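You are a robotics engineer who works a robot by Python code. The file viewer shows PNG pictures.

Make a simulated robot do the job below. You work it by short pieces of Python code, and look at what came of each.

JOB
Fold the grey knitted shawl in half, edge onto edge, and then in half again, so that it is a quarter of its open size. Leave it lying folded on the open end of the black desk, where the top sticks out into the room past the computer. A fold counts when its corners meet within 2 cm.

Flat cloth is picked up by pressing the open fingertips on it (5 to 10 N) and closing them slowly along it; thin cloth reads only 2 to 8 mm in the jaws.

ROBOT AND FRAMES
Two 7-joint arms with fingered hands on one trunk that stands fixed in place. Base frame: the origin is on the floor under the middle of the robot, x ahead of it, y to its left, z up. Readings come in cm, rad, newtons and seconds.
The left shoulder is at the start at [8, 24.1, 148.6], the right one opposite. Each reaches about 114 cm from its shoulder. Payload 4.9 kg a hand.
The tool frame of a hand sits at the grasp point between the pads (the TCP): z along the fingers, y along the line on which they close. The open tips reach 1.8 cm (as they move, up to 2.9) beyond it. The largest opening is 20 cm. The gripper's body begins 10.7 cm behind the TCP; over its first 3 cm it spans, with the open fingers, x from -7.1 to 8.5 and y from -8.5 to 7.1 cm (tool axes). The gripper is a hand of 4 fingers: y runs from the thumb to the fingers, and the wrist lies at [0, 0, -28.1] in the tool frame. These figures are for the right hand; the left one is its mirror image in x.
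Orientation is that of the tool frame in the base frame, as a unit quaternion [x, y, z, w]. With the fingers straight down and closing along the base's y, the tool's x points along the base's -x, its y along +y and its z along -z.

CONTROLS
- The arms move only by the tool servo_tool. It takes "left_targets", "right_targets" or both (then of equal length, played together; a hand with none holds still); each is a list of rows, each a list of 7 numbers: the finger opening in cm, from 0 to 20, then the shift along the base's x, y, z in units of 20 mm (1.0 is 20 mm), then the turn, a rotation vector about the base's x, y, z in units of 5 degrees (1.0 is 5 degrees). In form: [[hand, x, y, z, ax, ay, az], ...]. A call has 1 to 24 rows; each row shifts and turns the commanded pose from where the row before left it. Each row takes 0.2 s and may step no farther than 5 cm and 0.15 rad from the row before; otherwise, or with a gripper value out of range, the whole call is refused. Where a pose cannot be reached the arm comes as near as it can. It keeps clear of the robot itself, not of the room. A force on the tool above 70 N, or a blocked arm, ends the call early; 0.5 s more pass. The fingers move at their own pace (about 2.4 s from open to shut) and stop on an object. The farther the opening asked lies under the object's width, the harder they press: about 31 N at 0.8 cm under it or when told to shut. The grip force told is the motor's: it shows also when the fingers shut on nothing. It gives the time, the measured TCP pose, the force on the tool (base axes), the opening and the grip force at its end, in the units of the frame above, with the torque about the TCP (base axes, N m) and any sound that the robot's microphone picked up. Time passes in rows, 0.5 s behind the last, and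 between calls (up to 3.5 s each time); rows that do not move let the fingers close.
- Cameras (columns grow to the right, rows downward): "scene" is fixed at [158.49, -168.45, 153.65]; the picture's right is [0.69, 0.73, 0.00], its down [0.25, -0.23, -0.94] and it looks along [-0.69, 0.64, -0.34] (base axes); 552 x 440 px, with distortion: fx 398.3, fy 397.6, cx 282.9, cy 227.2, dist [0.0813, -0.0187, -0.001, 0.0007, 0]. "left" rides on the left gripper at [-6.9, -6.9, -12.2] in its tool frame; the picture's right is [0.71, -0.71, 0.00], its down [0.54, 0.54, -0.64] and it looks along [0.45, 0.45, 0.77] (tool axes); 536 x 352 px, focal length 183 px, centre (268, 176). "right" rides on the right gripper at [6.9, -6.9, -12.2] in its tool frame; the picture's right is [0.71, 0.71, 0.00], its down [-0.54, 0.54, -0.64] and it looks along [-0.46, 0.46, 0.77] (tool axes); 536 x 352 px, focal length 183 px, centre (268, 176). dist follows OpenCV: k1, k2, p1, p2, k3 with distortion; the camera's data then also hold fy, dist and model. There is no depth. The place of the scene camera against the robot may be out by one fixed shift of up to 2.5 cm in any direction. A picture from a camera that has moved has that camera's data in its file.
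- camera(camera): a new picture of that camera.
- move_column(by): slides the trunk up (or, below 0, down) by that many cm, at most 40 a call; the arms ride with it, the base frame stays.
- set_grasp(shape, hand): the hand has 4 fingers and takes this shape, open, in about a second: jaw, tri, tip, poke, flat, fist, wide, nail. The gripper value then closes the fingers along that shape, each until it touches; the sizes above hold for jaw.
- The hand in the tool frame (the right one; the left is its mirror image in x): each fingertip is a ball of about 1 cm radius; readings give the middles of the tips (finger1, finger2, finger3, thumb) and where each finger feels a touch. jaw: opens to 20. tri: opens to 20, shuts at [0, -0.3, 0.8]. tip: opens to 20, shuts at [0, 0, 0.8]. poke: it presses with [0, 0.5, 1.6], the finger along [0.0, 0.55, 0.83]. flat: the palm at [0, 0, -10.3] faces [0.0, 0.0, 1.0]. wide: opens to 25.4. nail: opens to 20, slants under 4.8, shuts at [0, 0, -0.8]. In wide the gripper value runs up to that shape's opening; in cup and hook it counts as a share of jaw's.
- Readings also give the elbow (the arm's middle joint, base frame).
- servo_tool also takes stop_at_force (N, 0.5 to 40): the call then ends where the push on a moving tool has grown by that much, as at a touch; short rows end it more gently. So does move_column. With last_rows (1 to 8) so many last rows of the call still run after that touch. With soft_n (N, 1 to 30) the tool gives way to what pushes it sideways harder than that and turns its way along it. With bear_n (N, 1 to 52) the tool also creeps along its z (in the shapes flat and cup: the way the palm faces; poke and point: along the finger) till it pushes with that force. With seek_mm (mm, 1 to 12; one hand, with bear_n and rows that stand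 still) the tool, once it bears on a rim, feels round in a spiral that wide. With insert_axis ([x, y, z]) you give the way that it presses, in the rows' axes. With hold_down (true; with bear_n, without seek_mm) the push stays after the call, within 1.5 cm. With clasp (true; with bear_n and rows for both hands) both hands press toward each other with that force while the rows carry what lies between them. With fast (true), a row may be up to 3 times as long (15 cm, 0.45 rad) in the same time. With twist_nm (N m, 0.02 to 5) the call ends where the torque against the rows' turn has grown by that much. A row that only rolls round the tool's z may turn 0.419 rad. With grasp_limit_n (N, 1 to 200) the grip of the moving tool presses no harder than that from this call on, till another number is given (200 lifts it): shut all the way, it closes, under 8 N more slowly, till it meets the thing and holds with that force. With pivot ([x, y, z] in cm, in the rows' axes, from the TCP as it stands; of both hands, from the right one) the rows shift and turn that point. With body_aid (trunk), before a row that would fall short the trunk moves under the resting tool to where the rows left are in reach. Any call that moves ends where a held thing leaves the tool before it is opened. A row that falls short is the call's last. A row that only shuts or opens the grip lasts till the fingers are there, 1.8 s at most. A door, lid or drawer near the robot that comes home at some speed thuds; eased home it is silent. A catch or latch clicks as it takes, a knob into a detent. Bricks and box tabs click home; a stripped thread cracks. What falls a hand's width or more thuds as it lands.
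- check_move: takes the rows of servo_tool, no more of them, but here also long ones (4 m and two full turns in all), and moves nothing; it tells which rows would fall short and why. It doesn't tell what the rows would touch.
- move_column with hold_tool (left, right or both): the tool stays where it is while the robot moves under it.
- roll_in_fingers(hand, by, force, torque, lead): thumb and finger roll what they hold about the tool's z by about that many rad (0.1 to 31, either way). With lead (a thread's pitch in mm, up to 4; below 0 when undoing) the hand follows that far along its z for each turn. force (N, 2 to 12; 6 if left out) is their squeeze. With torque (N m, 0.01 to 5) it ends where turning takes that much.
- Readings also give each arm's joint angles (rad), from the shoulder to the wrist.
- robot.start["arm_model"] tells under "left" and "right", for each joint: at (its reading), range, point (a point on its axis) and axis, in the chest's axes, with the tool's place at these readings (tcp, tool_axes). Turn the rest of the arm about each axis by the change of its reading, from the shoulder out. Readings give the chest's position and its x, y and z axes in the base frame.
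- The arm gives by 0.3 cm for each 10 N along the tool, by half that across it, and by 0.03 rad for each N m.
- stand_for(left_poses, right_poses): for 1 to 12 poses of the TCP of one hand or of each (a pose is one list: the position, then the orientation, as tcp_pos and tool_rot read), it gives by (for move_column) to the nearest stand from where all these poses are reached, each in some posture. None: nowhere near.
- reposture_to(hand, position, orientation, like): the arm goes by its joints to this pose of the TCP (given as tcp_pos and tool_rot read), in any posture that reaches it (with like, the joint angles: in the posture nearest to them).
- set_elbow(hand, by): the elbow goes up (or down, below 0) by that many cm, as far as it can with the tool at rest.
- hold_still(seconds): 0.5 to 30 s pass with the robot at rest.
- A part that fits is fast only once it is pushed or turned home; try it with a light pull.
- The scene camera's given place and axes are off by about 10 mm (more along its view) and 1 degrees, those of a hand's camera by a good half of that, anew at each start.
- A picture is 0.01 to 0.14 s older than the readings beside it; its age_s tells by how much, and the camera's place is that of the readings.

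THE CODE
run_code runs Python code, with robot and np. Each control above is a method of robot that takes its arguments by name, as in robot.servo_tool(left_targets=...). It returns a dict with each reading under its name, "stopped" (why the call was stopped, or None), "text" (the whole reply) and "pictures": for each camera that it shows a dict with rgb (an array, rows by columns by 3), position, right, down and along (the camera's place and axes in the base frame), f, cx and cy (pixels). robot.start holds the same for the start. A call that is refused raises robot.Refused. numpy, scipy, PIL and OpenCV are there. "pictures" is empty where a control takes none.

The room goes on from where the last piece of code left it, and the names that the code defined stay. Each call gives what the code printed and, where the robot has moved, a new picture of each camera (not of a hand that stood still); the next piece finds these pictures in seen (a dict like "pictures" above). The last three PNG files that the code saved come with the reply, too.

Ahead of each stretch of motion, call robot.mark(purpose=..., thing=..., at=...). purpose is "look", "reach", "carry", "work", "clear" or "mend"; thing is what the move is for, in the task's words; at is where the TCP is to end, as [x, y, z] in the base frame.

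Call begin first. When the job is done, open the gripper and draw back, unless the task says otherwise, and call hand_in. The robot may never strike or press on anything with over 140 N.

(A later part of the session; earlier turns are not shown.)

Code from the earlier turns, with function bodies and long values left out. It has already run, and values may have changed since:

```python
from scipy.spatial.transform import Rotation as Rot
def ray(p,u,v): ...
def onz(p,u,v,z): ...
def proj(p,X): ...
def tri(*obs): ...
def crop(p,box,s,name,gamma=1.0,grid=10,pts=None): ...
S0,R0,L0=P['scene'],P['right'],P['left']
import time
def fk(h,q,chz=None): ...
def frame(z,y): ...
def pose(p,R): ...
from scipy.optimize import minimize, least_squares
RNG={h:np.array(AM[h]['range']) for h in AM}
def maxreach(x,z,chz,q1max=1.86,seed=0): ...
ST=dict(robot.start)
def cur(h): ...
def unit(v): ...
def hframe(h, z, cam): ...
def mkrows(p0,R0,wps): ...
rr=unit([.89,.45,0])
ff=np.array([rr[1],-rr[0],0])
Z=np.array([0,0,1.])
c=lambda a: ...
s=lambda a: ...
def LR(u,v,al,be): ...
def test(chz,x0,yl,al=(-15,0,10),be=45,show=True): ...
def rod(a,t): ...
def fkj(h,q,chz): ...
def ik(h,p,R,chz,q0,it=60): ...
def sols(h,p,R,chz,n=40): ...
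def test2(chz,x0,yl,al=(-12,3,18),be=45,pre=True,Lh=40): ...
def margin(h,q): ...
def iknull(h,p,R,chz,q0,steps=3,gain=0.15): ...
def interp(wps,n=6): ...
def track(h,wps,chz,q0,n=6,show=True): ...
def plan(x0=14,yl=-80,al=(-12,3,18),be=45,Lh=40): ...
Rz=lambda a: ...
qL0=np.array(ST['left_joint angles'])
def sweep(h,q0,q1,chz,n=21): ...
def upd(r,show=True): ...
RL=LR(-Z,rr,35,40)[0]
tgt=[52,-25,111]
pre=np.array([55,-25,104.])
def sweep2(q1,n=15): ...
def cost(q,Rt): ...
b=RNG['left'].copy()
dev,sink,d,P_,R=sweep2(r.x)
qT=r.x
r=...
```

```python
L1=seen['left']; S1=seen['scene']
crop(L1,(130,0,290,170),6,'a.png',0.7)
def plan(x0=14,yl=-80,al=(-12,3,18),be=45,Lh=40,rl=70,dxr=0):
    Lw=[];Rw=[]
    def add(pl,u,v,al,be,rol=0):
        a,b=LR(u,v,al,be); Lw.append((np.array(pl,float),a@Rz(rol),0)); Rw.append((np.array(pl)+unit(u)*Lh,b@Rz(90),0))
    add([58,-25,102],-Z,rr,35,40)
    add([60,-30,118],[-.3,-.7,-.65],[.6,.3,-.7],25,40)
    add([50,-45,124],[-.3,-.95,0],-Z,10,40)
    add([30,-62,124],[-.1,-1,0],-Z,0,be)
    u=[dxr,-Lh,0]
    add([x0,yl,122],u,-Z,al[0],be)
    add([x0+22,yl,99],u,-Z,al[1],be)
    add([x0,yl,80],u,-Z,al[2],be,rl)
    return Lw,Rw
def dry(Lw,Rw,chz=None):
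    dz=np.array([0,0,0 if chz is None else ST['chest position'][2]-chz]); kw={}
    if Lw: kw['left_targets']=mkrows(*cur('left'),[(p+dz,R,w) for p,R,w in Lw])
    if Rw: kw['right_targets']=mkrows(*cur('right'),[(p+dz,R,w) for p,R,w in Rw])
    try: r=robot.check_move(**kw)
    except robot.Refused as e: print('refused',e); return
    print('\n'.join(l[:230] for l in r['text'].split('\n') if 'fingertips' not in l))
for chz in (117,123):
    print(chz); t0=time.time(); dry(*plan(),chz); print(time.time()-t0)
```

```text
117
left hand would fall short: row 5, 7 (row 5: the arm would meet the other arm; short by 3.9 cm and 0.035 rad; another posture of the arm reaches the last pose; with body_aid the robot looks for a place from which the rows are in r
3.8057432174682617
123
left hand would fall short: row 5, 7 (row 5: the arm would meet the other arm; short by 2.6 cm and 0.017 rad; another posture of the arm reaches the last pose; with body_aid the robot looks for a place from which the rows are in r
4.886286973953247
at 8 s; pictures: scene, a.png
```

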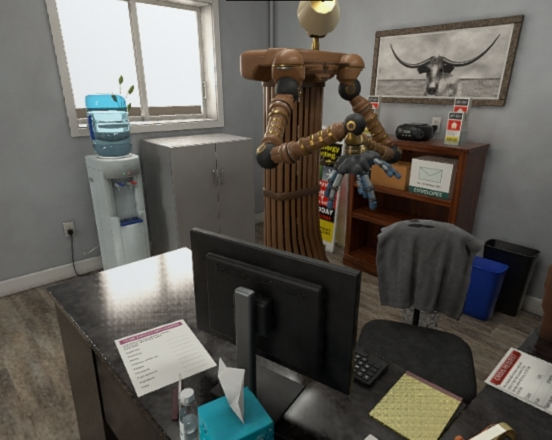

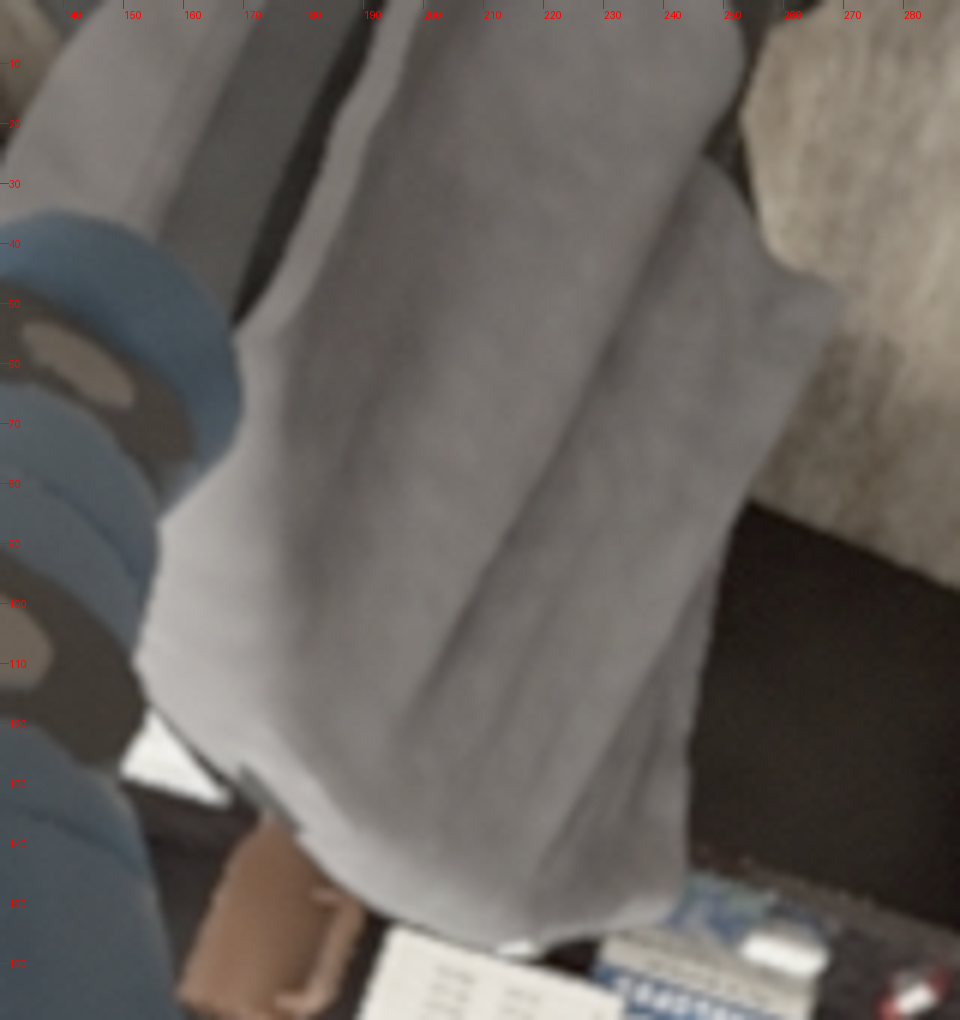

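```python
for chz,kw in [(120,dict(x0=20)),(120,dict(x0=18,be=30)),(120,dict(x0=18,be=20)),(120,dict(x0=18,be=60)),(120,dict(x0=18,dxr=-7)),(120,dict(x0=18,dxr=-7,be=30)),(120,dict(x0=24,dxr=-7,be=35))]:
    print(chz,kw); dry(*plan(**kw),chz)
```

```text
120 {'x0': 20}
every row is in reach
120 {'x0': 18, 'be': 30}
left hand would fall short: row 5 (row 5: the arm would meet the other arm; short by 3.5 cm and 0.035 rad; another posture of the arm reaches the last pose; with body_aid the robot looks for a place from which the rows are in reac
right hand would fall short: row 5, 6, 7 (row 5: the arm would meet the other arm; short by 4.0 cm and 0.017 rad; another posture of the arm reaches the last pose; with body_aid the robot looks for a place from which the rows are 
120 {'x0': 18, 'be': 20}
right hand would fall short: row 5, 6, 7 (row 5: the arm is stretched; short by 6.3 cm and 0.035 rad; no clear posture reaches the last pose from here; it does with the tool turned by [-0.524, 0.0, 0.0] rad about the base axes; wi
120 {'x0': 18, 'be': 60}
left hand would fall short: row 5, 6 (row 5: the arm would meet the other arm; short by 9.9 cm and 0.105 rad; another posture of the arm reaches the last pose; with body_aid the robot looks for a place from which the rows are in r
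right hand would fall short: row 6 (row 6: the arm would meet the other arm; short by 8.0 cm and 0.0 rad; another posture of the arm reaches the last pose; with body_aid the robot looks for a place from which the rows are in reach
120 {'x0': 18, 'dxr': -7}
left hand would fall short: row 6, 7 (row 6: joint 7 at its end (1 is at the shoulder); short by 5.6 cm and 0.052 rad; the last pose is in reach with the trunk moved by -30.0 cm; with body_aid the robot looks for a place from whic
120 {'x0': 18, 'dxr': -7, 'be': 30}
left hand would fall short: row 6 (row 6: the arm is stretched; short by 1.2 cm and 0.017 rad; the last pose is in reach with the trunk moved by -30.0 cm; with body_aid the robot looks for a place from which the rows are in reach)
120 {'x0': 24, 'dxr': -7, 'be': 35}
left hand would fall short: row 6, 7 (row 6: joint 7 at its end (1 is at the shoulder); short by 12.1 cm and 0.087 rad; the last pose is in reach with the trunk moved by -25.0 cm; with body_aid the robot looks for a place from whi
right hand would fall short: row 6 (row 6: the arm would meet the other arm; short by 1.0 cm and 0.0 rad; another posture of the arm reaches the last pose; with body_aid the robot looks for a place from which the rows are in reach
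at 8 s; pictures: scene
```

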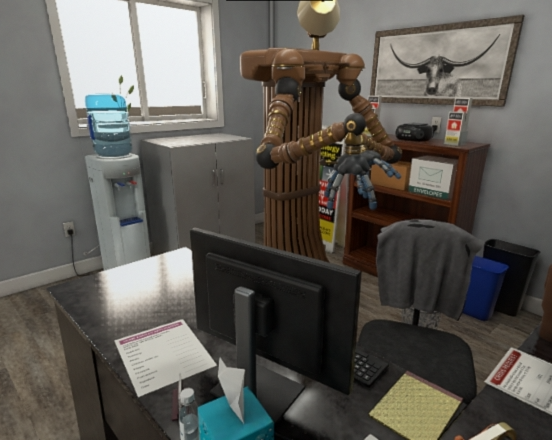

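```python
from scipy.interpolate import PchipInterpolator
from scipy.spatial.transform import RotationSpline, Slerp
def path_rows(h,wps,n,ease=True,knots=None):
    p0,R0=cur(h); w0=WC[h]
    ps=np.array([p0]+[np.array(w[0],float) for w in wps]); Rs=Rot.from_matrix([R0]+[w[1] for w in wps]); ws=np.array([w0]+[w[2] for w in wps],float)
    if knots is None: knots=np.linspace(0,1,len(ps))
    t=np.arange(1,n+1)/n
    if ease: t=0.55*t+0.45*(0.5-0.5*np.cos(np.pi*t))
    t=np.clip(t,0,1)
    pf=PchipInterpolator(knots,ps) if len(ps)>2 else (lambda t:ps[0]+np.outer(t,ps[1]-ps[0]))
    Pp=pf(t); RR=Slerp(knots,Rs)(t).as_matrix(); W=np.interp(t,knots,ws)
    return mkrows(p0,R0,list(zip(Pp,RR,W)))
WC={'left':20.,'right':20.}
def build(L=None,R=None,step=3.0,rot=0.1,n=None,ease=True):
    hs={h:w for h,w in (('left',L),('right',R)) if w}
    seg=None
    for h,w in hs.items():
        p0,R0=cur(h); ps=[p0]+[np.array(x[0],float) for x in w]; Rs=[R0]+[x[1] for x in w]
        d=np.array([max(np.linalg.norm(ps[i+1]-ps[i])/step,Rot.from_matrix(Rs[i+1]@Rs[i].T).magnitude()/rot,0.3) for i in range(len(w))])
        seg=d if seg is None else np.maximum(seg,d)
    knots=np.r_[0,np.cumsum(seg)]/seg.sum(); knots[-1]=1
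    if n is None: n=max(2,int(np.ceil(seg.sum())))
    while True:
        rows={h+'_targets':path_rows(h,w,n,ease,knots) for h,w in hs.items()}
        A=np.concatenate([np.array(v) for v in rows.values()])
        if np.linalg.norm(A[:,1:4],axis=1).max()*2<4.9 and np.radians(np.linalg.norm(A[:,4:],axis=1).max()*5)<0.147: return rows
        n+=1
def go(L=None,R=None,step=3.0,rot=0.1,n=None,check=True,ease=True,**kw):
    rows=build(L,R,step,rot,n,ease); N=len(next(iter(rows.values())))
    if check and N<=24:
        t=robot.check_move(**rows)['text']
        if 'every row is in reach' not in t: print('NOT MOVED:',t[:700]); return None
    k=int(np.ceil(N/24)); m=int(np.ceil(N/k))
    for i in range(0,N,m):
        r=robot.servo_tool(**{a:b[i:i+m] for a,b in rows.items()},**kw)
        for a,b in rows.items(): WC[a.split('_')[0]]=b[min(i+m,N)-1][0]
        upd(r,show=(i+m>=N or r['stopped']))
        if r['stopped']: break
    return r
preL=[53,-26,104]
robot.mark(purpose='reach',thing='grey knitted shawl, near end of its fold on the chair back',at=preL)
r=go(L=[(preL,RL,12)])
if r and not r['stopped']:
    L2a=robot.camera(camera='left')['pictures']['left']
    robot.mark(purpose='reach',thing='grey knitted shawl, its two near corners',at=[66,-46,81])
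    r=upd(robot.move_column(by=-28.5,hold_tool='left'))
```

```text
t 10.8 stopped None chest [0.64, -0.49, 148.68]
  left [53.02, -25.9, 104.06] F [-0.5, -0.2, 0.2] w 11.64 g 0.2 q [-0.834, 0.543, -0.36, 1.531, -0.483, -2.019, 0.616] elb [24.71, 3.66, 112.28]
  right [65.93, -45.68, 109.75] F [-0.6, -0.2, -0.2] w 20.0 g 0.0 q [1.086, 0.911, -1.122, 1.728, 0.909, -2.018, -1.241] elb [28.31, -54.62, 122.61]
   left joints allow a turn about the tool's z of : [3.491, -2.618]
t 15.6 stopped None chest [0.46, -0.37, 120.44]
  left [53.09, -26.05, 104.09] F [-0.1, -0.1, -0.4] w 11.96 g 0.2 q [-1.44, 0.974, 0.518, 1.641, -1.26, -2.016, -0.098] elb [15.09, -14.24, 98.16]
  right [65.9, -45.71, 81.28] F [-0.1, -0.1, 0.5] w 20.0 g 0.0 q [1.086, 0.911, -1.126, 1.721, 0.908, -2.012, -1.244] elb [28.38, -54.65, 94.26]
at 16 s; pictures: scene, right, left
```

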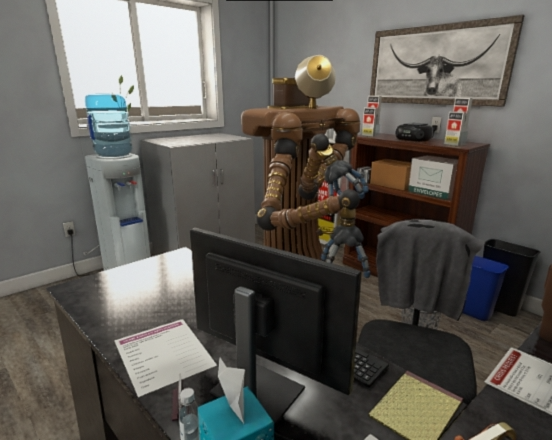

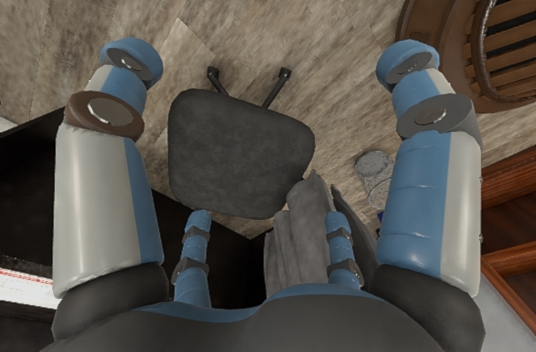

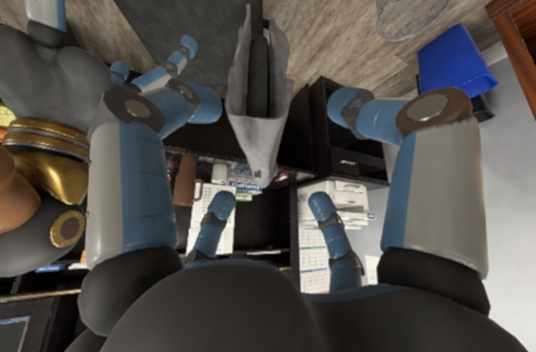

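```python
L2=seen['left'];R2=seen['right'];S2=seen['scene']
crop(L2,(200,0,320,200),7,'a.png',0.7)
crop(R2,(260,150,390,300),7,'b.png',0.7)
print({a:b for a,b in L2.items() if a!='rgb'})
```

```text
{'position': array([ 39.66, -32.67, 108.4 ]), 'right': array([-0.45,  0.89, -0.  ]), 'down': array([0.23, 0.12, 0.97]), 'along': array([ 0.86,  0.44, -0.26]), 'f': 182.9, 'cx': 268.0, 'cy': 176.0, 'age_s': 0.042}
at 16 s; pictures: a.png, b.png
```

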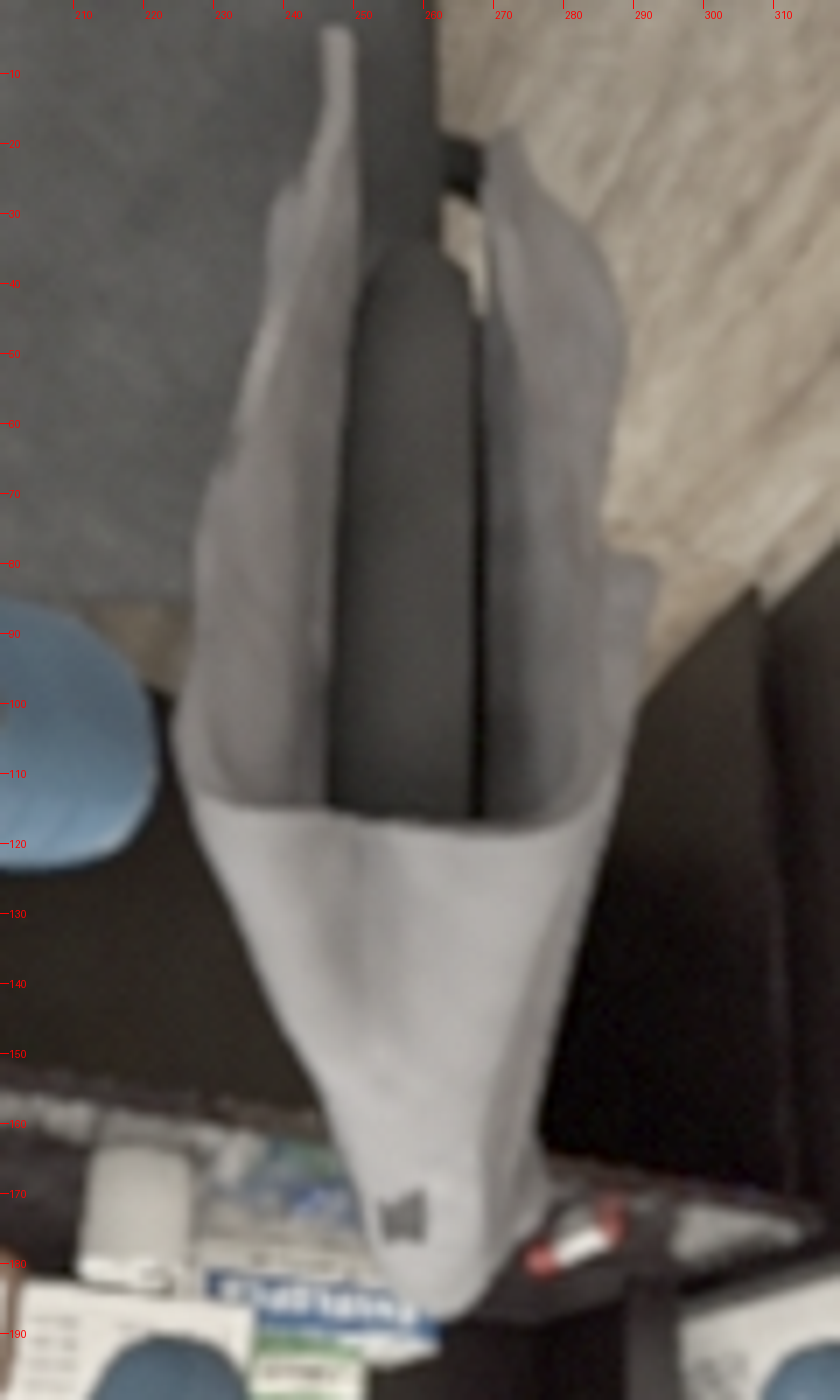

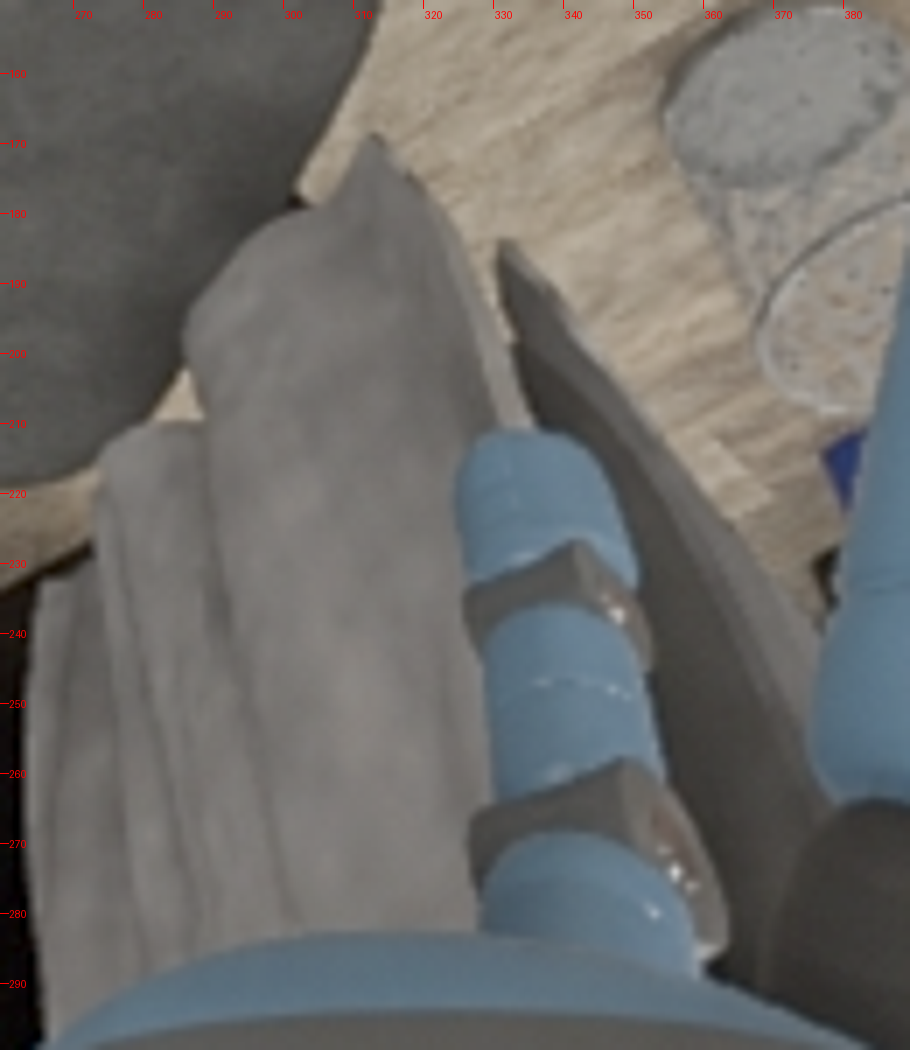

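```python
A1,e=tri((R0,299,122),(R2,313,168.5),(L2,247.5,3.5)); print('A1',A1,e)
A2,e=tri((R0,312,134.5),(R2,331.5,183.5),(L2,272.5,17.5)); print('A2',A2,e)
def epi(pa,uv,pb,zs):
    return np.array([proj(pb,onz(pa,*uv,z))[0] for z in zs])
def curve_match(pa,uv,pb,curve):
    # best point on the polyline 'curve' (in pb) for pixel uv in pa
    curve=np.array(curve,float); best=None
    for a,b in zip(curve[:-1],curve[1:]):
        for t in np.linspace(0,1,12):
            q=a+(b-a)*t; X_,e=tri((pa,*uv),(pb,*q))
            if best is None or e[0]<best[1]: best=(X_,e[0],q)
    return best
hoodR0=[(316,165),(320,168.5),(327.5,172.5),(328,178),(338,177.8),(347,179.5),(354,181.3),(350,176),(346,168)]
hoodL2=[(225,100),(224.5,105),(227,112),(231,114.5),(246,115.3),(257,117),(268,118.3),(277,118),(283,114),(285,108),(284.5,100)]
for uv in hoodL2: print(uv,curve_match(L2,uv,R0,hoodR0))
for z in (88,89,90,91,92):
    print(z,[onz(L2,*uv,z) for uv in [(227,112),(257,117),(283,114)]])
    print('  R0',[proj(R0,onz(L2,*uv,z))[0] for uv in [(227,112),(246,115.3),(257,117),(277,118),(283,114)]])
    print('  L1',[proj(L1,onz(L2,*uv,z))[0] for uv in [(227,112),(246,115.3),(257,117),(277,118),(283,114)]])
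    print('  S',[proj(S0,onz(L2,*uv,z))[0] for uv in [(227,112),(246,115.3),(257,117),(277,118),(283,114)]])
```

```text
A1 [ 71.6  -22.72  54.27] [0.6303967927428388, 0.265414461906255, 0.42352608275782067]
A2 [ 70.72 -15.91  55.88] [0.36634386498255644, 0.1384866400990511, 0.24556993588490222]
(225, 100) (array([ 69.18, -26.41,  86.41]), 0.4426415963857573, array([316., 165.]))
(224.5, 105) (array([ 69.11, -26.66,  87.25]), 0.11361268091223876, array([316., 165.]))
(227, 112) (array([ 68.68, -26.3 ,  88.73]), 0.01062185111861856, array([319.64, 168.18]))
(231, 114.5) (array([ 68.26, -25.64,  89.31]), 0.002725745020804204, array([323.41, 170.32]))
(246, 115.3) (array([ 64.01, -24.28,  91.59]), 0.018379675467199985, array([346.73, 169.45]))
(257, 117) (array([ 67.17, -21.08,  89.08]), 0.023317613171197904, array([338. , 177.8]))
(268, 118.3) (array([ 65.62, -19.57,  89.83]), 0.0018221992925414063, array([348.27, 179.83]))
(277, 118) (array([ 64.91, -18.11,  89.75]), 0.001551158387561919, array([354. , 181.3]))
(283, 114) (array([ 65.16, -16.65,  88.36]), 0.0214026560384347, array([354. , 181.3]))
(285, 108) (array([ 66.45, -15.37,  85.79]), 0.02411410420344086, array([348.27, 179.83]))
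(284.5, 100) (array([ 68.82, -13.89,  81.82]), 0.0047145834725379355, array([338.82, 177.95]))
88 [array([ 69.77, -26.05,  88.  ]), array([ 68.74, -20.4 ,  88.  ]), array([ 65.6 , -16.39,  88.  ])]
  R0 [array([315.69, 169.53]), array([326.29, 176.26]), array([332.58, 179.94]), array([345.51, 184.53]), array([352.32, 181.74])]
  L1 [array([120.25,  54.14]), array([140.62,  60.19]), array([152.54,  63.48]), array([172.11,  66.32]), array([172.07,  60.16])]
  S [array([381.32, 242.81]), array([384.75, 240.39]), array([386.61, 238.94]), array([388.37, 236.08]), array([385.59, 234.93])]
89 [array([ 68.29, -26.37,  89.  ]), array([ 67.32, -21.  ,  89.  ]), array([ 64.33, -17.19,  89.  ])]
  R0 [array([321.12, 167.81]), array([331.42, 174.5 ]), array([337.55, 178.17]), array([350.22, 182.75]), array([357.01, 179.97])]
  L1 [array([111.38,  51.43]), array([131.87,  57.51]), array([143.84,  60.82]), array([163.32,  63.62]), array([162.84,  57.31])]
  S [array([378.18, 239.96]), array([381.47, 237.71]), array([383.27, 236.35]), array([385.  , 233.68]), array([382.39, 232.6 ])]
90 [array([ 66.82, -26.7 ,  90.  ]), array([ 65.89, -21.6 ,  90.  ]), array([ 63.05, -17.99,  90.  ])]
  R0 [array([326.97, 165.95]), array([336.96, 172.6 ]), array([342.92, 176.25]), array([355.31, 180.81]), array([362.08, 178.05])]
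  L1 [array([101.48,  48.4 ]), array([122.11,  54.52]), array([134.14,  57.85]), array([153.51,  60.6 ]), array([152.55,  54.12])]
  S [array([375.06, 237.13]), array([378.22, 235.04]), array([379.94, 233.77]), array([381.64, 231.28]), array([379.18, 230.28])]
91 [array([ 65.34, -27.02,  91.  ]), array([ 64.47, -22.2 ,  91.  ]), array([ 61.78, -18.78,  91.  ])]
  R0 [array([333.31, 163.93]), array([342.97, 170.55]), array([348.74, 174.18]), array([360.83, 178.72]), array([367.57, 175.96])]
  L1 [array([90.37, 45.  ]), array([111.15,  51.17]), array([123.25,  54.51]), array([142.5 ,  57.22]), array([140.98,  50.54])]
  S [array([371.95, 234.31]), array([374.97, 232.38]), array([376.63, 231.2 ]), array([378.28, 228.89]), array([375.99, 227.96])]
92 [array([ 63.87, -27.35,  92.  ]), array([ 63.04, -22.81,  92.  ]), array([ 60.51, -19.58,  92.  ])]
  R0 [array([340.2 , 161.74]), array([349.5 , 168.32]), array([355.08, 171.92]), array([366.85, 176.44]), array([373.55, 173.7 ])]
  L1 [array([77.81, 41.16]), array([98.77, 47.38]), array([110.95,  50.74]), array([130.06,  53.4 ]), array([127.9,  46.5])]
  S [array([368.87, 231.51]), array([371.75, 229.73]), array([373.33, 228.64]), array([374.93, 226.5 ]), array([372.79, 225.64])]
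at 16 s; pictures: none, as the robot has not moved
```

```python
M0=np.array([67.7,-22.0,88.9])
def Rhook(pitch,yaw=0,cam=45):
    d=rr*c(yaw)-ff*s(yaw); z=d*c(pitch)+Z*s(pitch)
    back=unit(np.cross(Z,d)); up=np.cross(z,back)
    return hframe('right',z,back*c(cam)-up*s(cam))
for pitch,yaw,al,sL in [(30,0,10,4.5),(30,0,20,4.5),(30,0,30,4.5),(40,0,25,4.5),(30,20,25,4.5),(30,0,20,7)]:
    Rh=Rhook(pitch,yaw)
    Lw=[(M0+[0,0,18]+0*rr,LR(-Z,rr,al+5,40)[0],6),(M0+[0,0,18]+0*rr,LR(-Z,rr,al+5,40)[0],6),(M0+[0,0,18]+0*rr,LR(-Z,rr,al+5,40)[0],6),(M0+sL*rr+[0,0,7.5],LR(-Z,rr,al,40)[0],6),(M0+sL*rr+[0,0,7.5],LR(-Z,rr,al,40)[0],0)]
    Rw=[(M0-10*rr+8*ff-[0,0,6],Rhook(0,20),0),(M0+1*rr-[0,0,3],Rh,0),(M0+1*rr+[0,0,7.4],Rh,0),(M0+1*rr+[0,0,7.4],Rh,0),(M0+1*rr+[0,0,7.4],Rh,0)]
    print(pitch,yaw,al,sL); dry(Lw,Rw)
```

```text
30 0 10 4.5
every row is in reach
30 0 20 4.5
every row is in reach
30 0 30 4.5
every row is in reach
40 0 25 4.5
every row is in reach
30 20 25 4.5
every row is in reach
30 0 20 7
every row is in reach
at 16 s; pictures: scene
```

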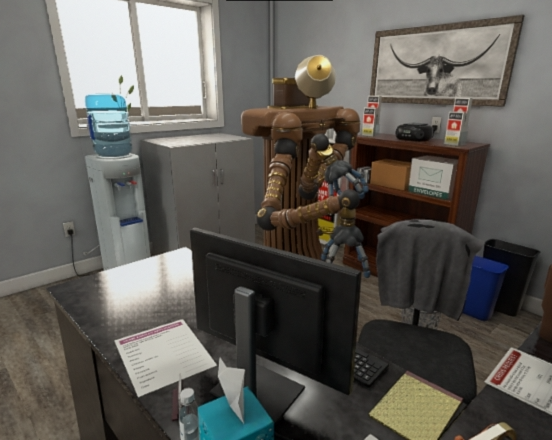

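```python
Rh=Rhook(30,0)
pre=M0-5*rr-[0,0,4.5]
R0c=cur('right')[1]
mid=Slerp([0,1],Rot.from_matrix([R0c,Rh]))(0.7).as_matrix()
robot.mark(purpose='reach',thing='grey knitted shawl, middle of its near edge',at=[float(a) for a in pre])
r=go(R=[([60,-40,81],mid,0),(pre,Rh,0)],rot=0.11)
```

```text
NOT MOVED: right hand would fall short: row 15, 16, 17, 18, 19, 20, 21 (row 15: the arm would meet the other arm; short by 1.5 cm and 0.122 rad; another posture of the arm reaches the last pose; with body_aid the robot looks for a place from which the rows are in reach)
right fingertips at the last pose, as now bent (base frame): [[58.9, -14.1, 84.9], [59.0, -26.3, 94.4], [68.8, -33.6, 84.9], [68.7, -21.3, 75.4]]
at 16 s; pictures: scene
```

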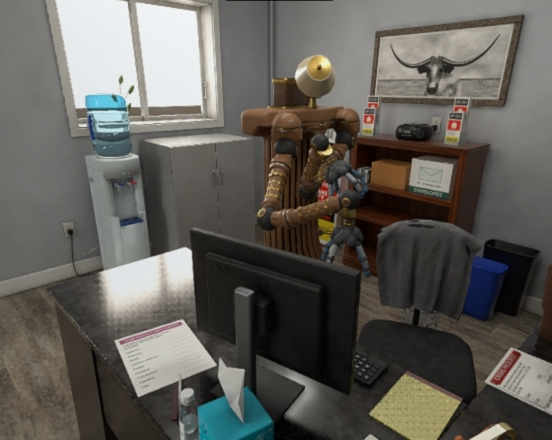

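```python
RL25=LR(-Z,rr,25,40)[0]
aboveL=M0+[0,0,18]
r=go(L=[(aboveL-1*rr,RL25,7),(aboveL,RL25,7)],R=[([60,-40,81],mid,0),(pre,Rh,0)],rot=0.11)
```

```text
t 20.8 stopped None chest [0.35, -0.22, 120.12]
  left [67.71, -21.92, 106.89] F [0.4, 0.2, 0.3] w 7.06 g 0.2 q [-1.309, 1.307, 0.874, 1.381, -1.365, -1.792, -0.253] elb [22.36, -17.56, 110.76]
  right [63.21, -24.22, 84.56] F [-0.2, -0.6, -0.1] w 0.0 g 31.1 q [1.548, -0.429, -0.813, 1.785, 1.831, -1.316, -1.826] elb [10.62, -8.04, 78.0]
   left joints allow a turn about the tool's z of : [2.793, -1.396]
   right joints allow a turn about the tool's z of : [4.887, -1.047]
at 21 s; pictures: scene, right, left
```

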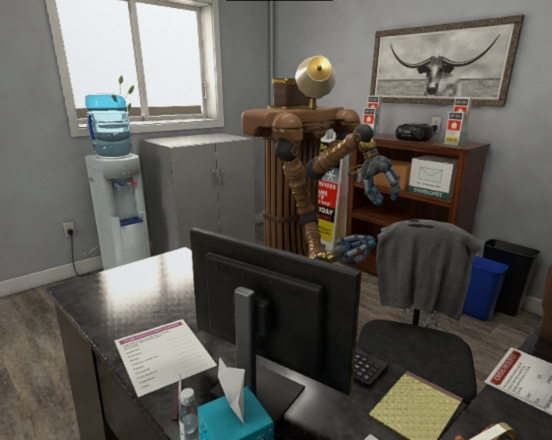

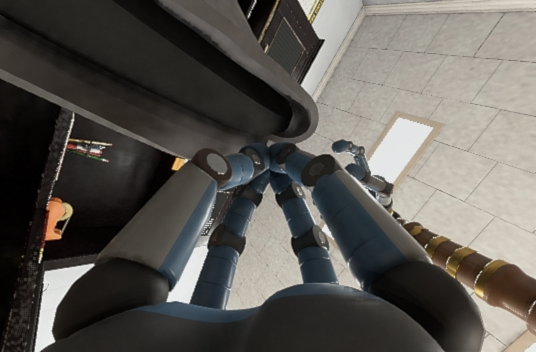

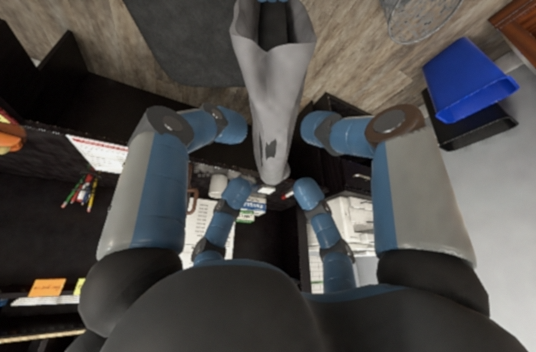

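```python
L3=seen['left'];R3=seen['right'];S3=seen['scene']
print(ST['right_fingertips'],ST['left_fingertips'])
def tips(h): p,R=cur(h); return p+np.array(ST[h+'_fingertips'])@R.T
print(tips('right'), proj(L3,tips('right')), proj(R3,tips('right')))
crop(L3,(215,0,335,110),9,'a.png',0.8,pts=np.r_[proj(L3,tips('right')),proj(L3,M0)])
crop(R3,(190,40,340,180),7,'b.png',0.7,pts=np.r_[proj(R3,tips('right')),proj(R3,M0)])
crop(S3,(320,150,440,290),7,'c.png',0.7,pts=np.r_[proj(S3,tips('right')),proj(S3,tips('left')),proj(S3,M0)])
```

```text
[[0.84, -0.03, 0.9], [0.1, 0.96, 0.99], [-0.86, -0.04, 0.91], [0.02, -0.86, 0.81]] [[-4.42, 0.0, 0.82], [-0.01, 4.4, 0.78], [4.55, 0.02, 0.84], [-0.04, -4.51, 0.8]]
[[ 63.54 -23.11  84.98]
 [ 63.51 -23.96  85.88]
 [ 64.32 -24.62  84.98]
 [ 64.21 -23.69  84.21]] [[273.87 -15.83]
 [267.39 -17.13]
 [259.05 -15.67]
 [266.76 -14.98]] [[274.2  157.36]
 [275.83 167.82]
 [260.77 168.13]
 [260.85 157.9 ]]
at 21 s; pictures: a.png, b.png, c.png
```

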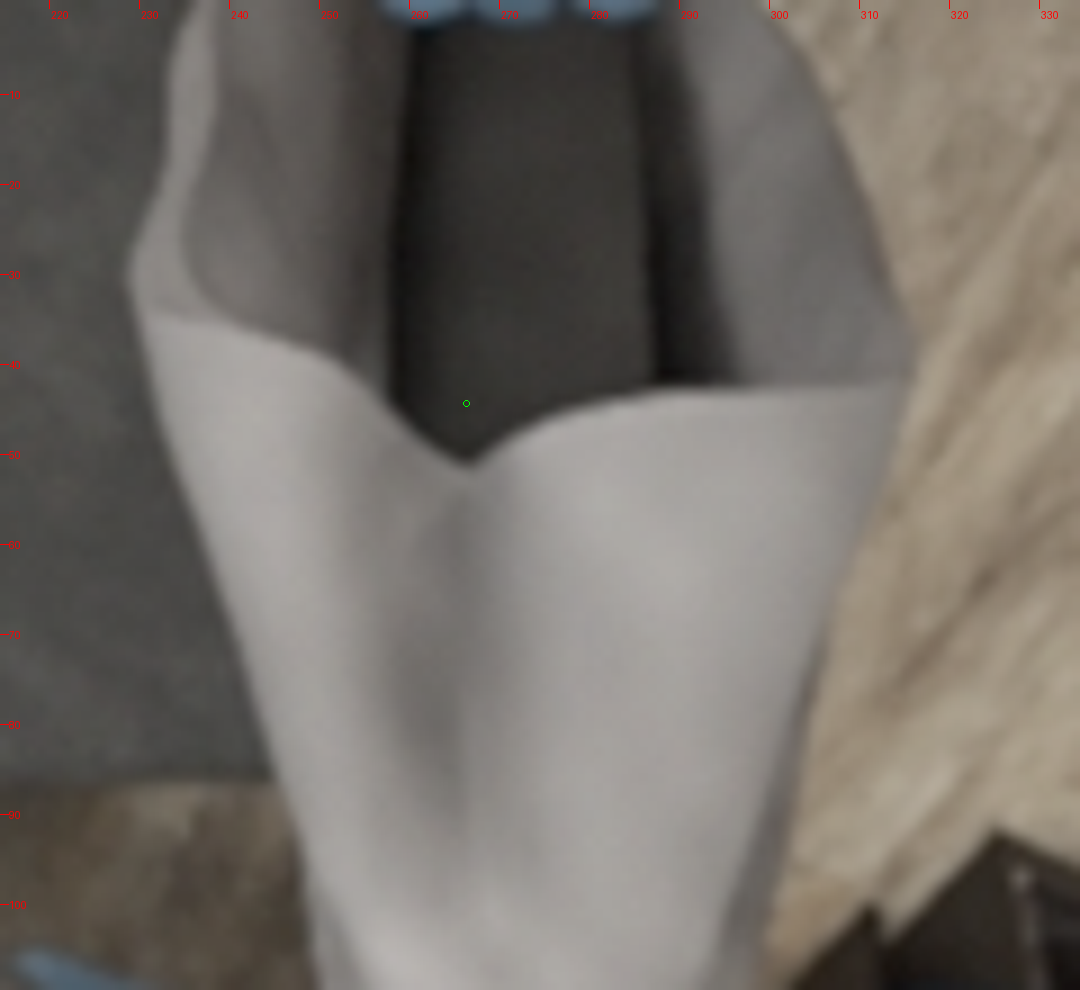

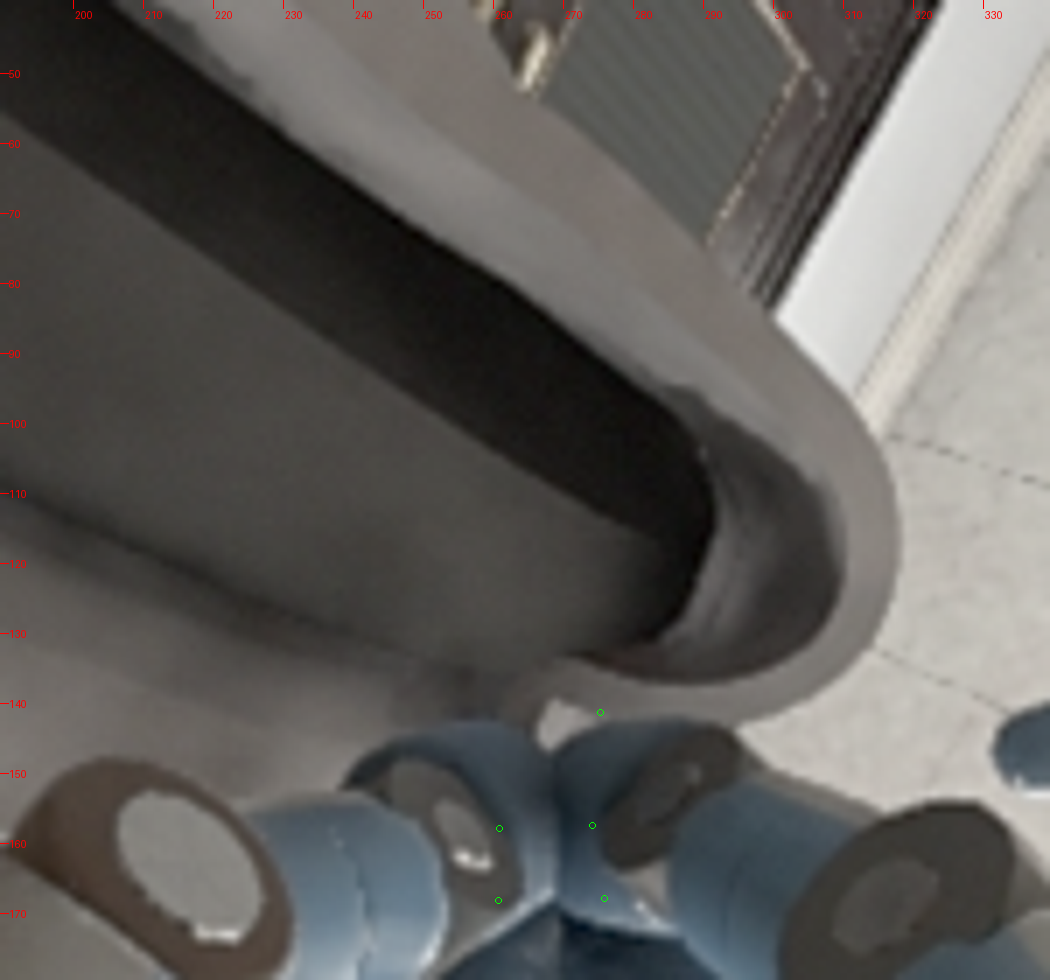

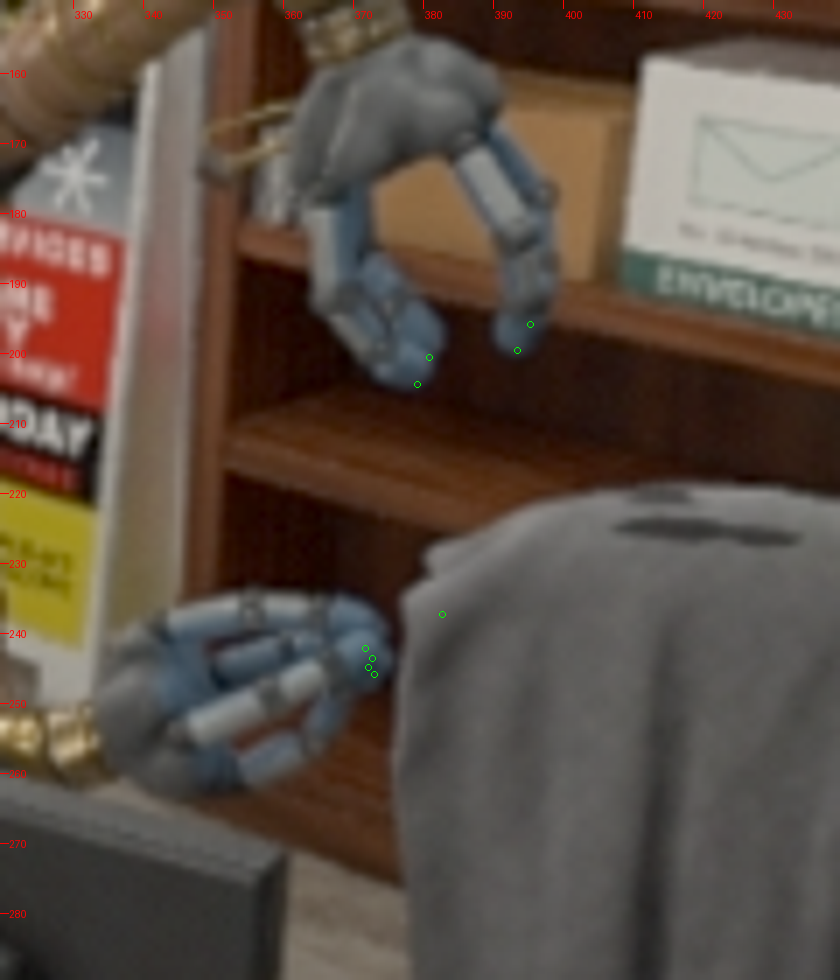

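```python
def loc(P_): d=np.array(P_)-M0; return np.array([d@rr,d@ff,np.array(P_)[2]])
for obs in [((L3,266.3,51),(R0,328,178)),((L3,266.3,51),(R0,328,178),(R3,266,139)),((L3,266.3,51),(R3,266,139))]:
    X_,e=tri(*obs); print('valley',X_,loc(X_),e,proj(L2,X_))
edgeL3=[(236,26),(238,33),(243,36.5),(250,38.7),(255,42),(260,47.5),(266.3,51),(272,48),(280,44.5),(290,42.5),(300,42.5),(314,42),(316,38),(312,27),(305,10)]
edgeL2=[(225,100),(224.5,105),(227,112),(231,114.5),(246,115.3),(257,117),(268,118.3),(277,118),(283,114),(285,108),(284.5,100)]
edgeR0=[(316,165),(320,168.5),(327.5,172.5),(328,178),(338,177.8),(347,179.5),(354,181.3)]
edgeR3=[(262,142),(266,139),(272,141),(282,143),(295,143),(305,140),(314,133),(318,120),(317,108),(312,98),(300,85),(280,66),(262,52)]
for uv in edgeL3:
    out=[]
    for pb,cv in ((R0,edgeR0),(R3,edgeR3)):
        X_,e,q=curve_match(L3,uv,pb,cv); out.append(str(loc(X_))+' %.2f'%e+str(q))
    print(uv,out)
# backrest side: rear edge of its side face
for uv in [(284,0),(286,30),(287,40)]:
    X_,e,q=curve_match(L3,uv,R3,[(190,56),(240,90),(280,114),(285,120)]); print('back edge',loc(X_),e,q)
```

```text
valley [ 69.32 -21.21  87.37] [ 1.8   0.03 87.37] [0.0628264791085285, 0.06282647910853945] [[252.09 114.6 ]]
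valley [ 68.84 -21.98  88.45] [ 1.03  0.5  88.45] [0.4886465495923956, 0.2708775888307316, 0.3273259329863058] [[249.16 117.22]]
valley [ 68.67 -21.92  88.48] [ 0.9   0.37 88.48] [0.38558741674815467, 0.38558741674815333] [[249.77 116.97]]
(236, 26) ['[-6.03  2.24 97.62] 0.16[354.  181.3]', '[-0.52  2.36 87.48] 1.57[262. 142.]']
(238, 33) ['[-5.36  2.23 96.89] 0.00[350.82 180.48]', '[-0.08  2.37 87.88] 1.34[262. 142.]']
(243, 36.5) ['[-0.29  2.98 87.77] 0.00[322.05 169.59]', '[ 0.11  2.08 87.92] 1.00[262. 142.]']
(250, 38.7) ['[-3.38  1.55 93.98] 0.00[342.91 178.73]', '[ 0.2   1.61 87.82] 0.55[262. 142.]']
(255, 42) ['[-2.03  1.2  92.08] 0.01[338.  177.8]', '[ 0.38  1.31 87.9 ] 0.19[262. 142.]']
(260, 47.5) ['[-0.21  0.77 89.92] 0.00[332.55 177.91]', '[ 0.72  0.85 88.31] 0.01[264.91 139.82]']
(266.3, 51) ['[ 1.81  0.03 87.24] 0.01[327.95 177.5 ]', '[ 0.22  0.01 89.89] 0.01[279.27 142.45]']
(272, 48) ['[ 2.45 -0.8  85.45] 0.00[327.77 175.5 ]', '[-0.32 -0.68 90.21] 0.02[286.73 143.  ]']
(280, 44.5) ['[ 0.13 -1.75 88.71] 0.00[339.64 178.11]', '[-0.92 -1.64 90.58] 0.01[296.82 142.45]']
(290, 42.5) ['[-0.65 -2.89 89.68] 0.01[347.  179.5]', '[-1.24 -2.79 90.77] 0.02[306.64 138.73]']
(300, 42.5) ['[-0.5  -4.15 89.41] 0.00[350.82 180.48]', '[-1.21 -3.94 90.69] 0.00[314.36 131.82]']
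(314, 42) ['[ 0.25 -6.16 88.1 ] 0.07[354.  181.3]', '[-0.29 -5.83 88.94] 0.13[317. 108.]']
(316, 38) ['[ 0.18 -6.35 87.82] 0.29[354.  181.3]', '[-0.56 -5.95 88.61] 0.23[317. 108.]']
(312, 27) ['[-1.15 -5.24 89.06] 0.75[354.  181.3]', '[-0.44 -5.98 85.92] 0.00[306.55  92.09]']
(305, 10) ['[-3.01 -3.62 90.99] 1.31[354.  181.3]', '[-3.01 -4.43 87.77] 0.01[314.36 131.82]']
back edge [-0.17 -2.6  78.19] 0.00658413066806232 [208.18  68.36]
back edge [ 0.42 -2.67 84.88] 0.020563242405406752 [269.09 107.45]
back edge [ 0.23 -2.66 87.54] 0.03907098393368547 [285. 120.]
at 21 s; pictures: none, as the robot has not moved
```

```python
def at_height(p,a,b,z):
    # trace at height z of the plane through camera p and image line a-b, as two points in (s,f)
    o,d1=ray(p,*a);_,d2=ray(p,*b); n=np.cross(d1,d2)
    A=np.array([n@rr,n@ff]); c0=n@(o-np.array([M0[0],M0[1],z])); k=np.linalg.norm(A)
    return A/k,c0/k
def cross2(l1,l2): return np.linalg.solve(np.array([l1[0],l2[0]]),[l1[1],l2[1]])
for z in (75,80,85):
    print(z,'rear edge',cross2(at_height(L3,(287,42),(284.5,0),z),at_height(R3,(190,56),(280,114),z)),cross2(at_height(L2,(267,115),(267,50),z),at_height(R3,(190,56),(280,114),z)),
      'R0 silh',cross2(at_height(L2,(267,115),(267,50),z),at_height(R0,(334.5,177),(325,150),z)),
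      'front edge',cross2(at_height(L3,(257.5,42),(260,5),z),at_height(R3,(190,110),(245,132),z)))
crop(R0,(300,125,365,200),14,'a.png',0.7,5)
crop(R3,(0,0,340,200),4,'b.png',0.6,20)
print('L1 rim',[ (uv,loc(onz(L1,*uv,z))) for uv,z in [((157,35),86),((175,0),75)]])
```

```text
75 rear edge [-0.56 -2.65] [-1.25 -2.9 ] R0 silh [ 1.78 -2.88] front edge [-0.42  0.86]
80 rear edge [-0.1  -2.68] [-0.71 -2.91] R0 silh [ 2.13 -2.89] front edge [0.24 1.03]
85 rear edge [ 0.36 -2.72] [-0.17 -2.91] R0 silh [ 2.48 -2.9 ] front edge [0.91 1.19]
L1 rim [((157, 35), array([-2.01, -4.42, 86.  ])), ((175, 0), array([ 0.32, -1.5 , 75.  ]))]
at 21 s; pictures: a.png, b.png
```

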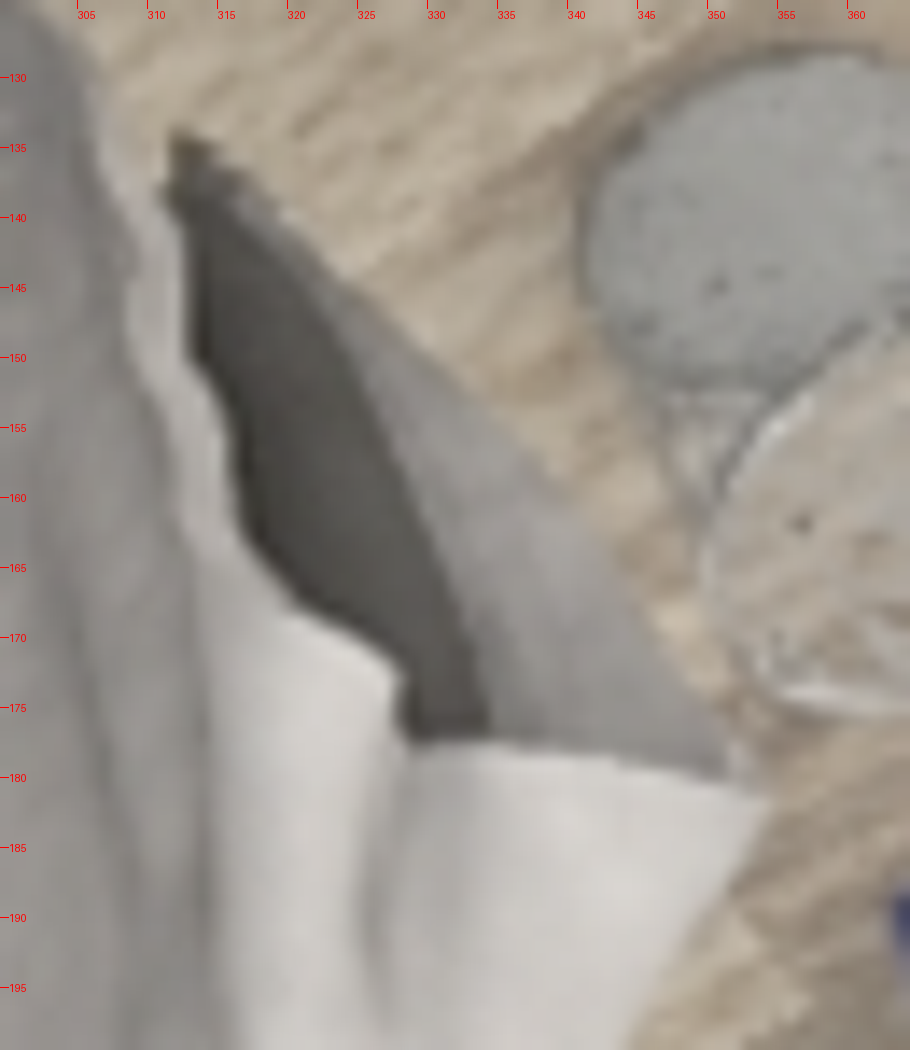

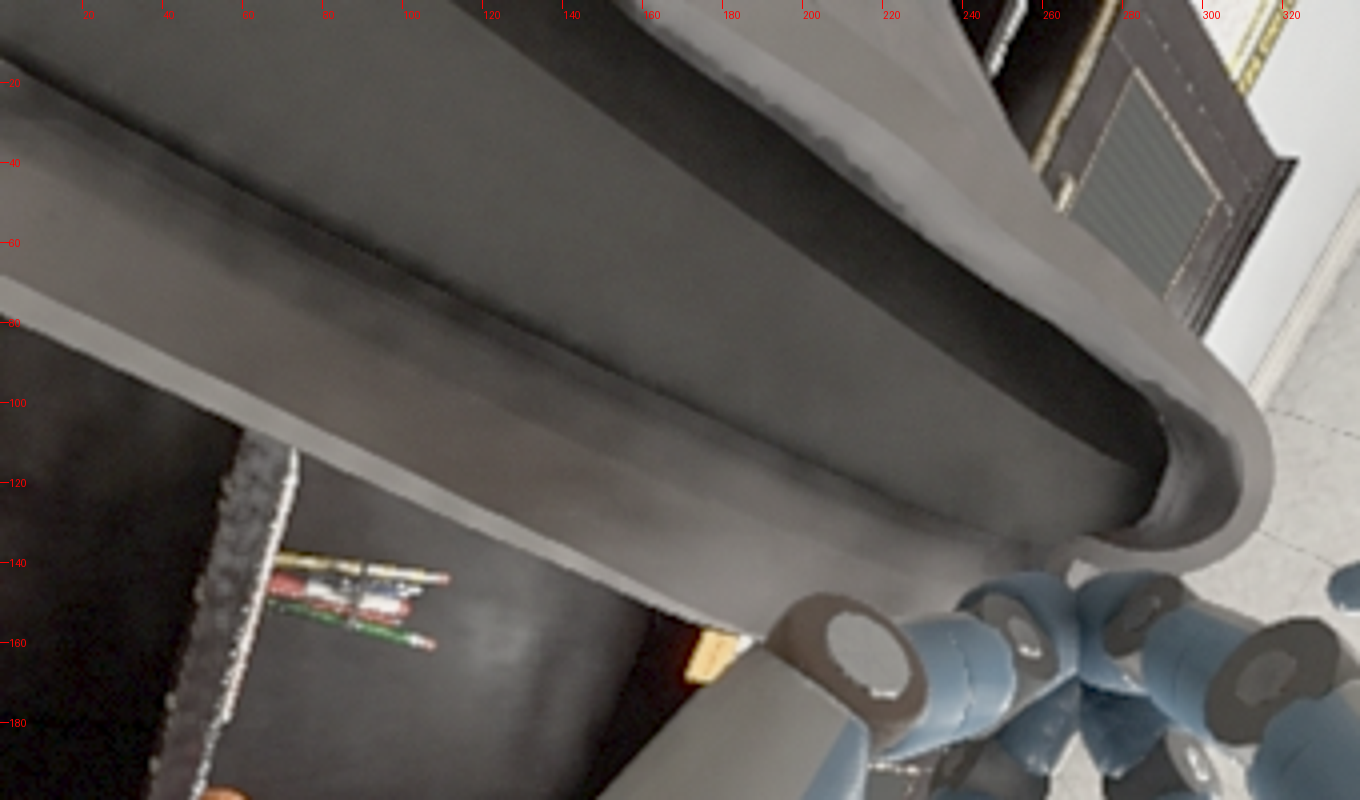

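```python
def onf(p,u,v,f):
    o,d=ray(p,u,v); t=(f-(o-M0)@ff)/(d@ff); return o+t*d
print('scene top outline (f=-2.5)')
for uv in [(380.5,228.5),(385,226.5),(390,223.8),(395,221.6),(400,220.2),(408,219),(420,218.5),(432,219.3),(445,221.8),(453,223.8),(465,231),(484,243)]:
    print(uv,loc(onf(S0,uv[0]+1,uv[1]+1.8,-2.5)))
print('L1 outline (f=0.5)')
for uv in [(152,110),(155,116),(162,123),(170,128),(180,138),(188,147),(197,153),(212,157),(228,154)]:
    print(uv,loc(onf(L1,*uv,0.5)))
print('R0 outline (f=-2.5)')
for uv in [(354,181),(345,196),(338,210),(326,234),(317,245),(305,255),(296,262)]:
    print(uv,loc(onf(R0,*uv,-2.5)),loc(onf(R0,*uv,-4.5)))
for n,o in [('patch2 near',((R0,323,227),(L2,257,170),(L3,271,143))),('patch2 far',((R0,308,239),(L2,257,177),(L3,270,158))),('B2',((L1,269,48),(L2,293,80))),('B1',((R0,266,181),(R2,265,232),(S0,458.5,321.8)))]:
    X_,e=tri(*o); print(n,loc(X_),e)
crop(L3,(215,60,335,200),7,'a.png',0.8)
```

```text
scene top outline (f=-2.5)
(380.5, 228.5) [-1.01 -2.5  91.25]
(385, 226.5) [ 0.85 -2.5  92.44]
(390, 223.8) [ 2.86 -2.5  93.97]
(395, 221.6) [ 4.87 -2.5  95.25]
(400, 220.2) [ 6.89 -2.5  96.14]
(408, 219) [10.12 -2.5  97.07]
(420, 218.5) [14.91 -2.5  97.85]
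(432, 219.3) [19.66 -2.5  98.03]
(445, 221.8) [24.78 -2.5  97.5 ]
(453, 223.8) [27.89 -2.5  96.98]
(465, 231) [32.75 -2.5  94.38]
(484, 243) [40.35 -2.5  90.06]
L1 outline (f=0.5)
(152, 110) [ 6.18  0.5  94.66]
(155, 116) [ 7.26  0.5  95.31]
(162, 123) [ 9.38  0.5  95.66]
(170, 128) [11.79  0.5  95.51]
(180, 138) [15.67  0.5  96.11]
(188, 147) [19.41  0.5  96.89]
(197, 153) [23.76  0.5  96.88]
(212, 157) [31.83  0.5  95.12]
(228, 154) [41.91  0.5  90.12]
R0 outline (f=-2.5)
(354, 181) [-2.41 -2.5  92.22] [-0.94 -4.5  89.94]
(345, 196) [ 1.54 -2.5  93.11] [ 3.31 -4.5  90.9 ]
(338, 210) [ 5.12 -2.5  94.35] [ 7.17 -4.5  92.23]
(326, 234) [11.79 -2.5  96.65] [14.35 -4.5  94.71]
(317, 245) [16.6  -2.5  96.98] [19.53 -4.5  95.07]
(305, 255) [23.55 -2.5  96.34] [27.02 -4.5  94.37]
(296, 262) [29.71 -2.5  95.62] [33.65 -4.5  93.6 ]
patch2 near [10.05 -0.67 96.41] [0.23219197214274281, 0.16623407034863208, 0.36929766769797284]
patch2 far [16.56 -0.31 95.9 ] [0.2609990398911182, 0.3000270402069917, 0.3112731099026735]
B2 [ 23.4  -11.81  59.35] [0.12661298117044226, 0.1266129811704474]
B1 [34.13  6.1  56.35] [0.22803532092361323, 0.4887671535352704, 0.7001767587658885]
at 21 s; pictures: a.png
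```

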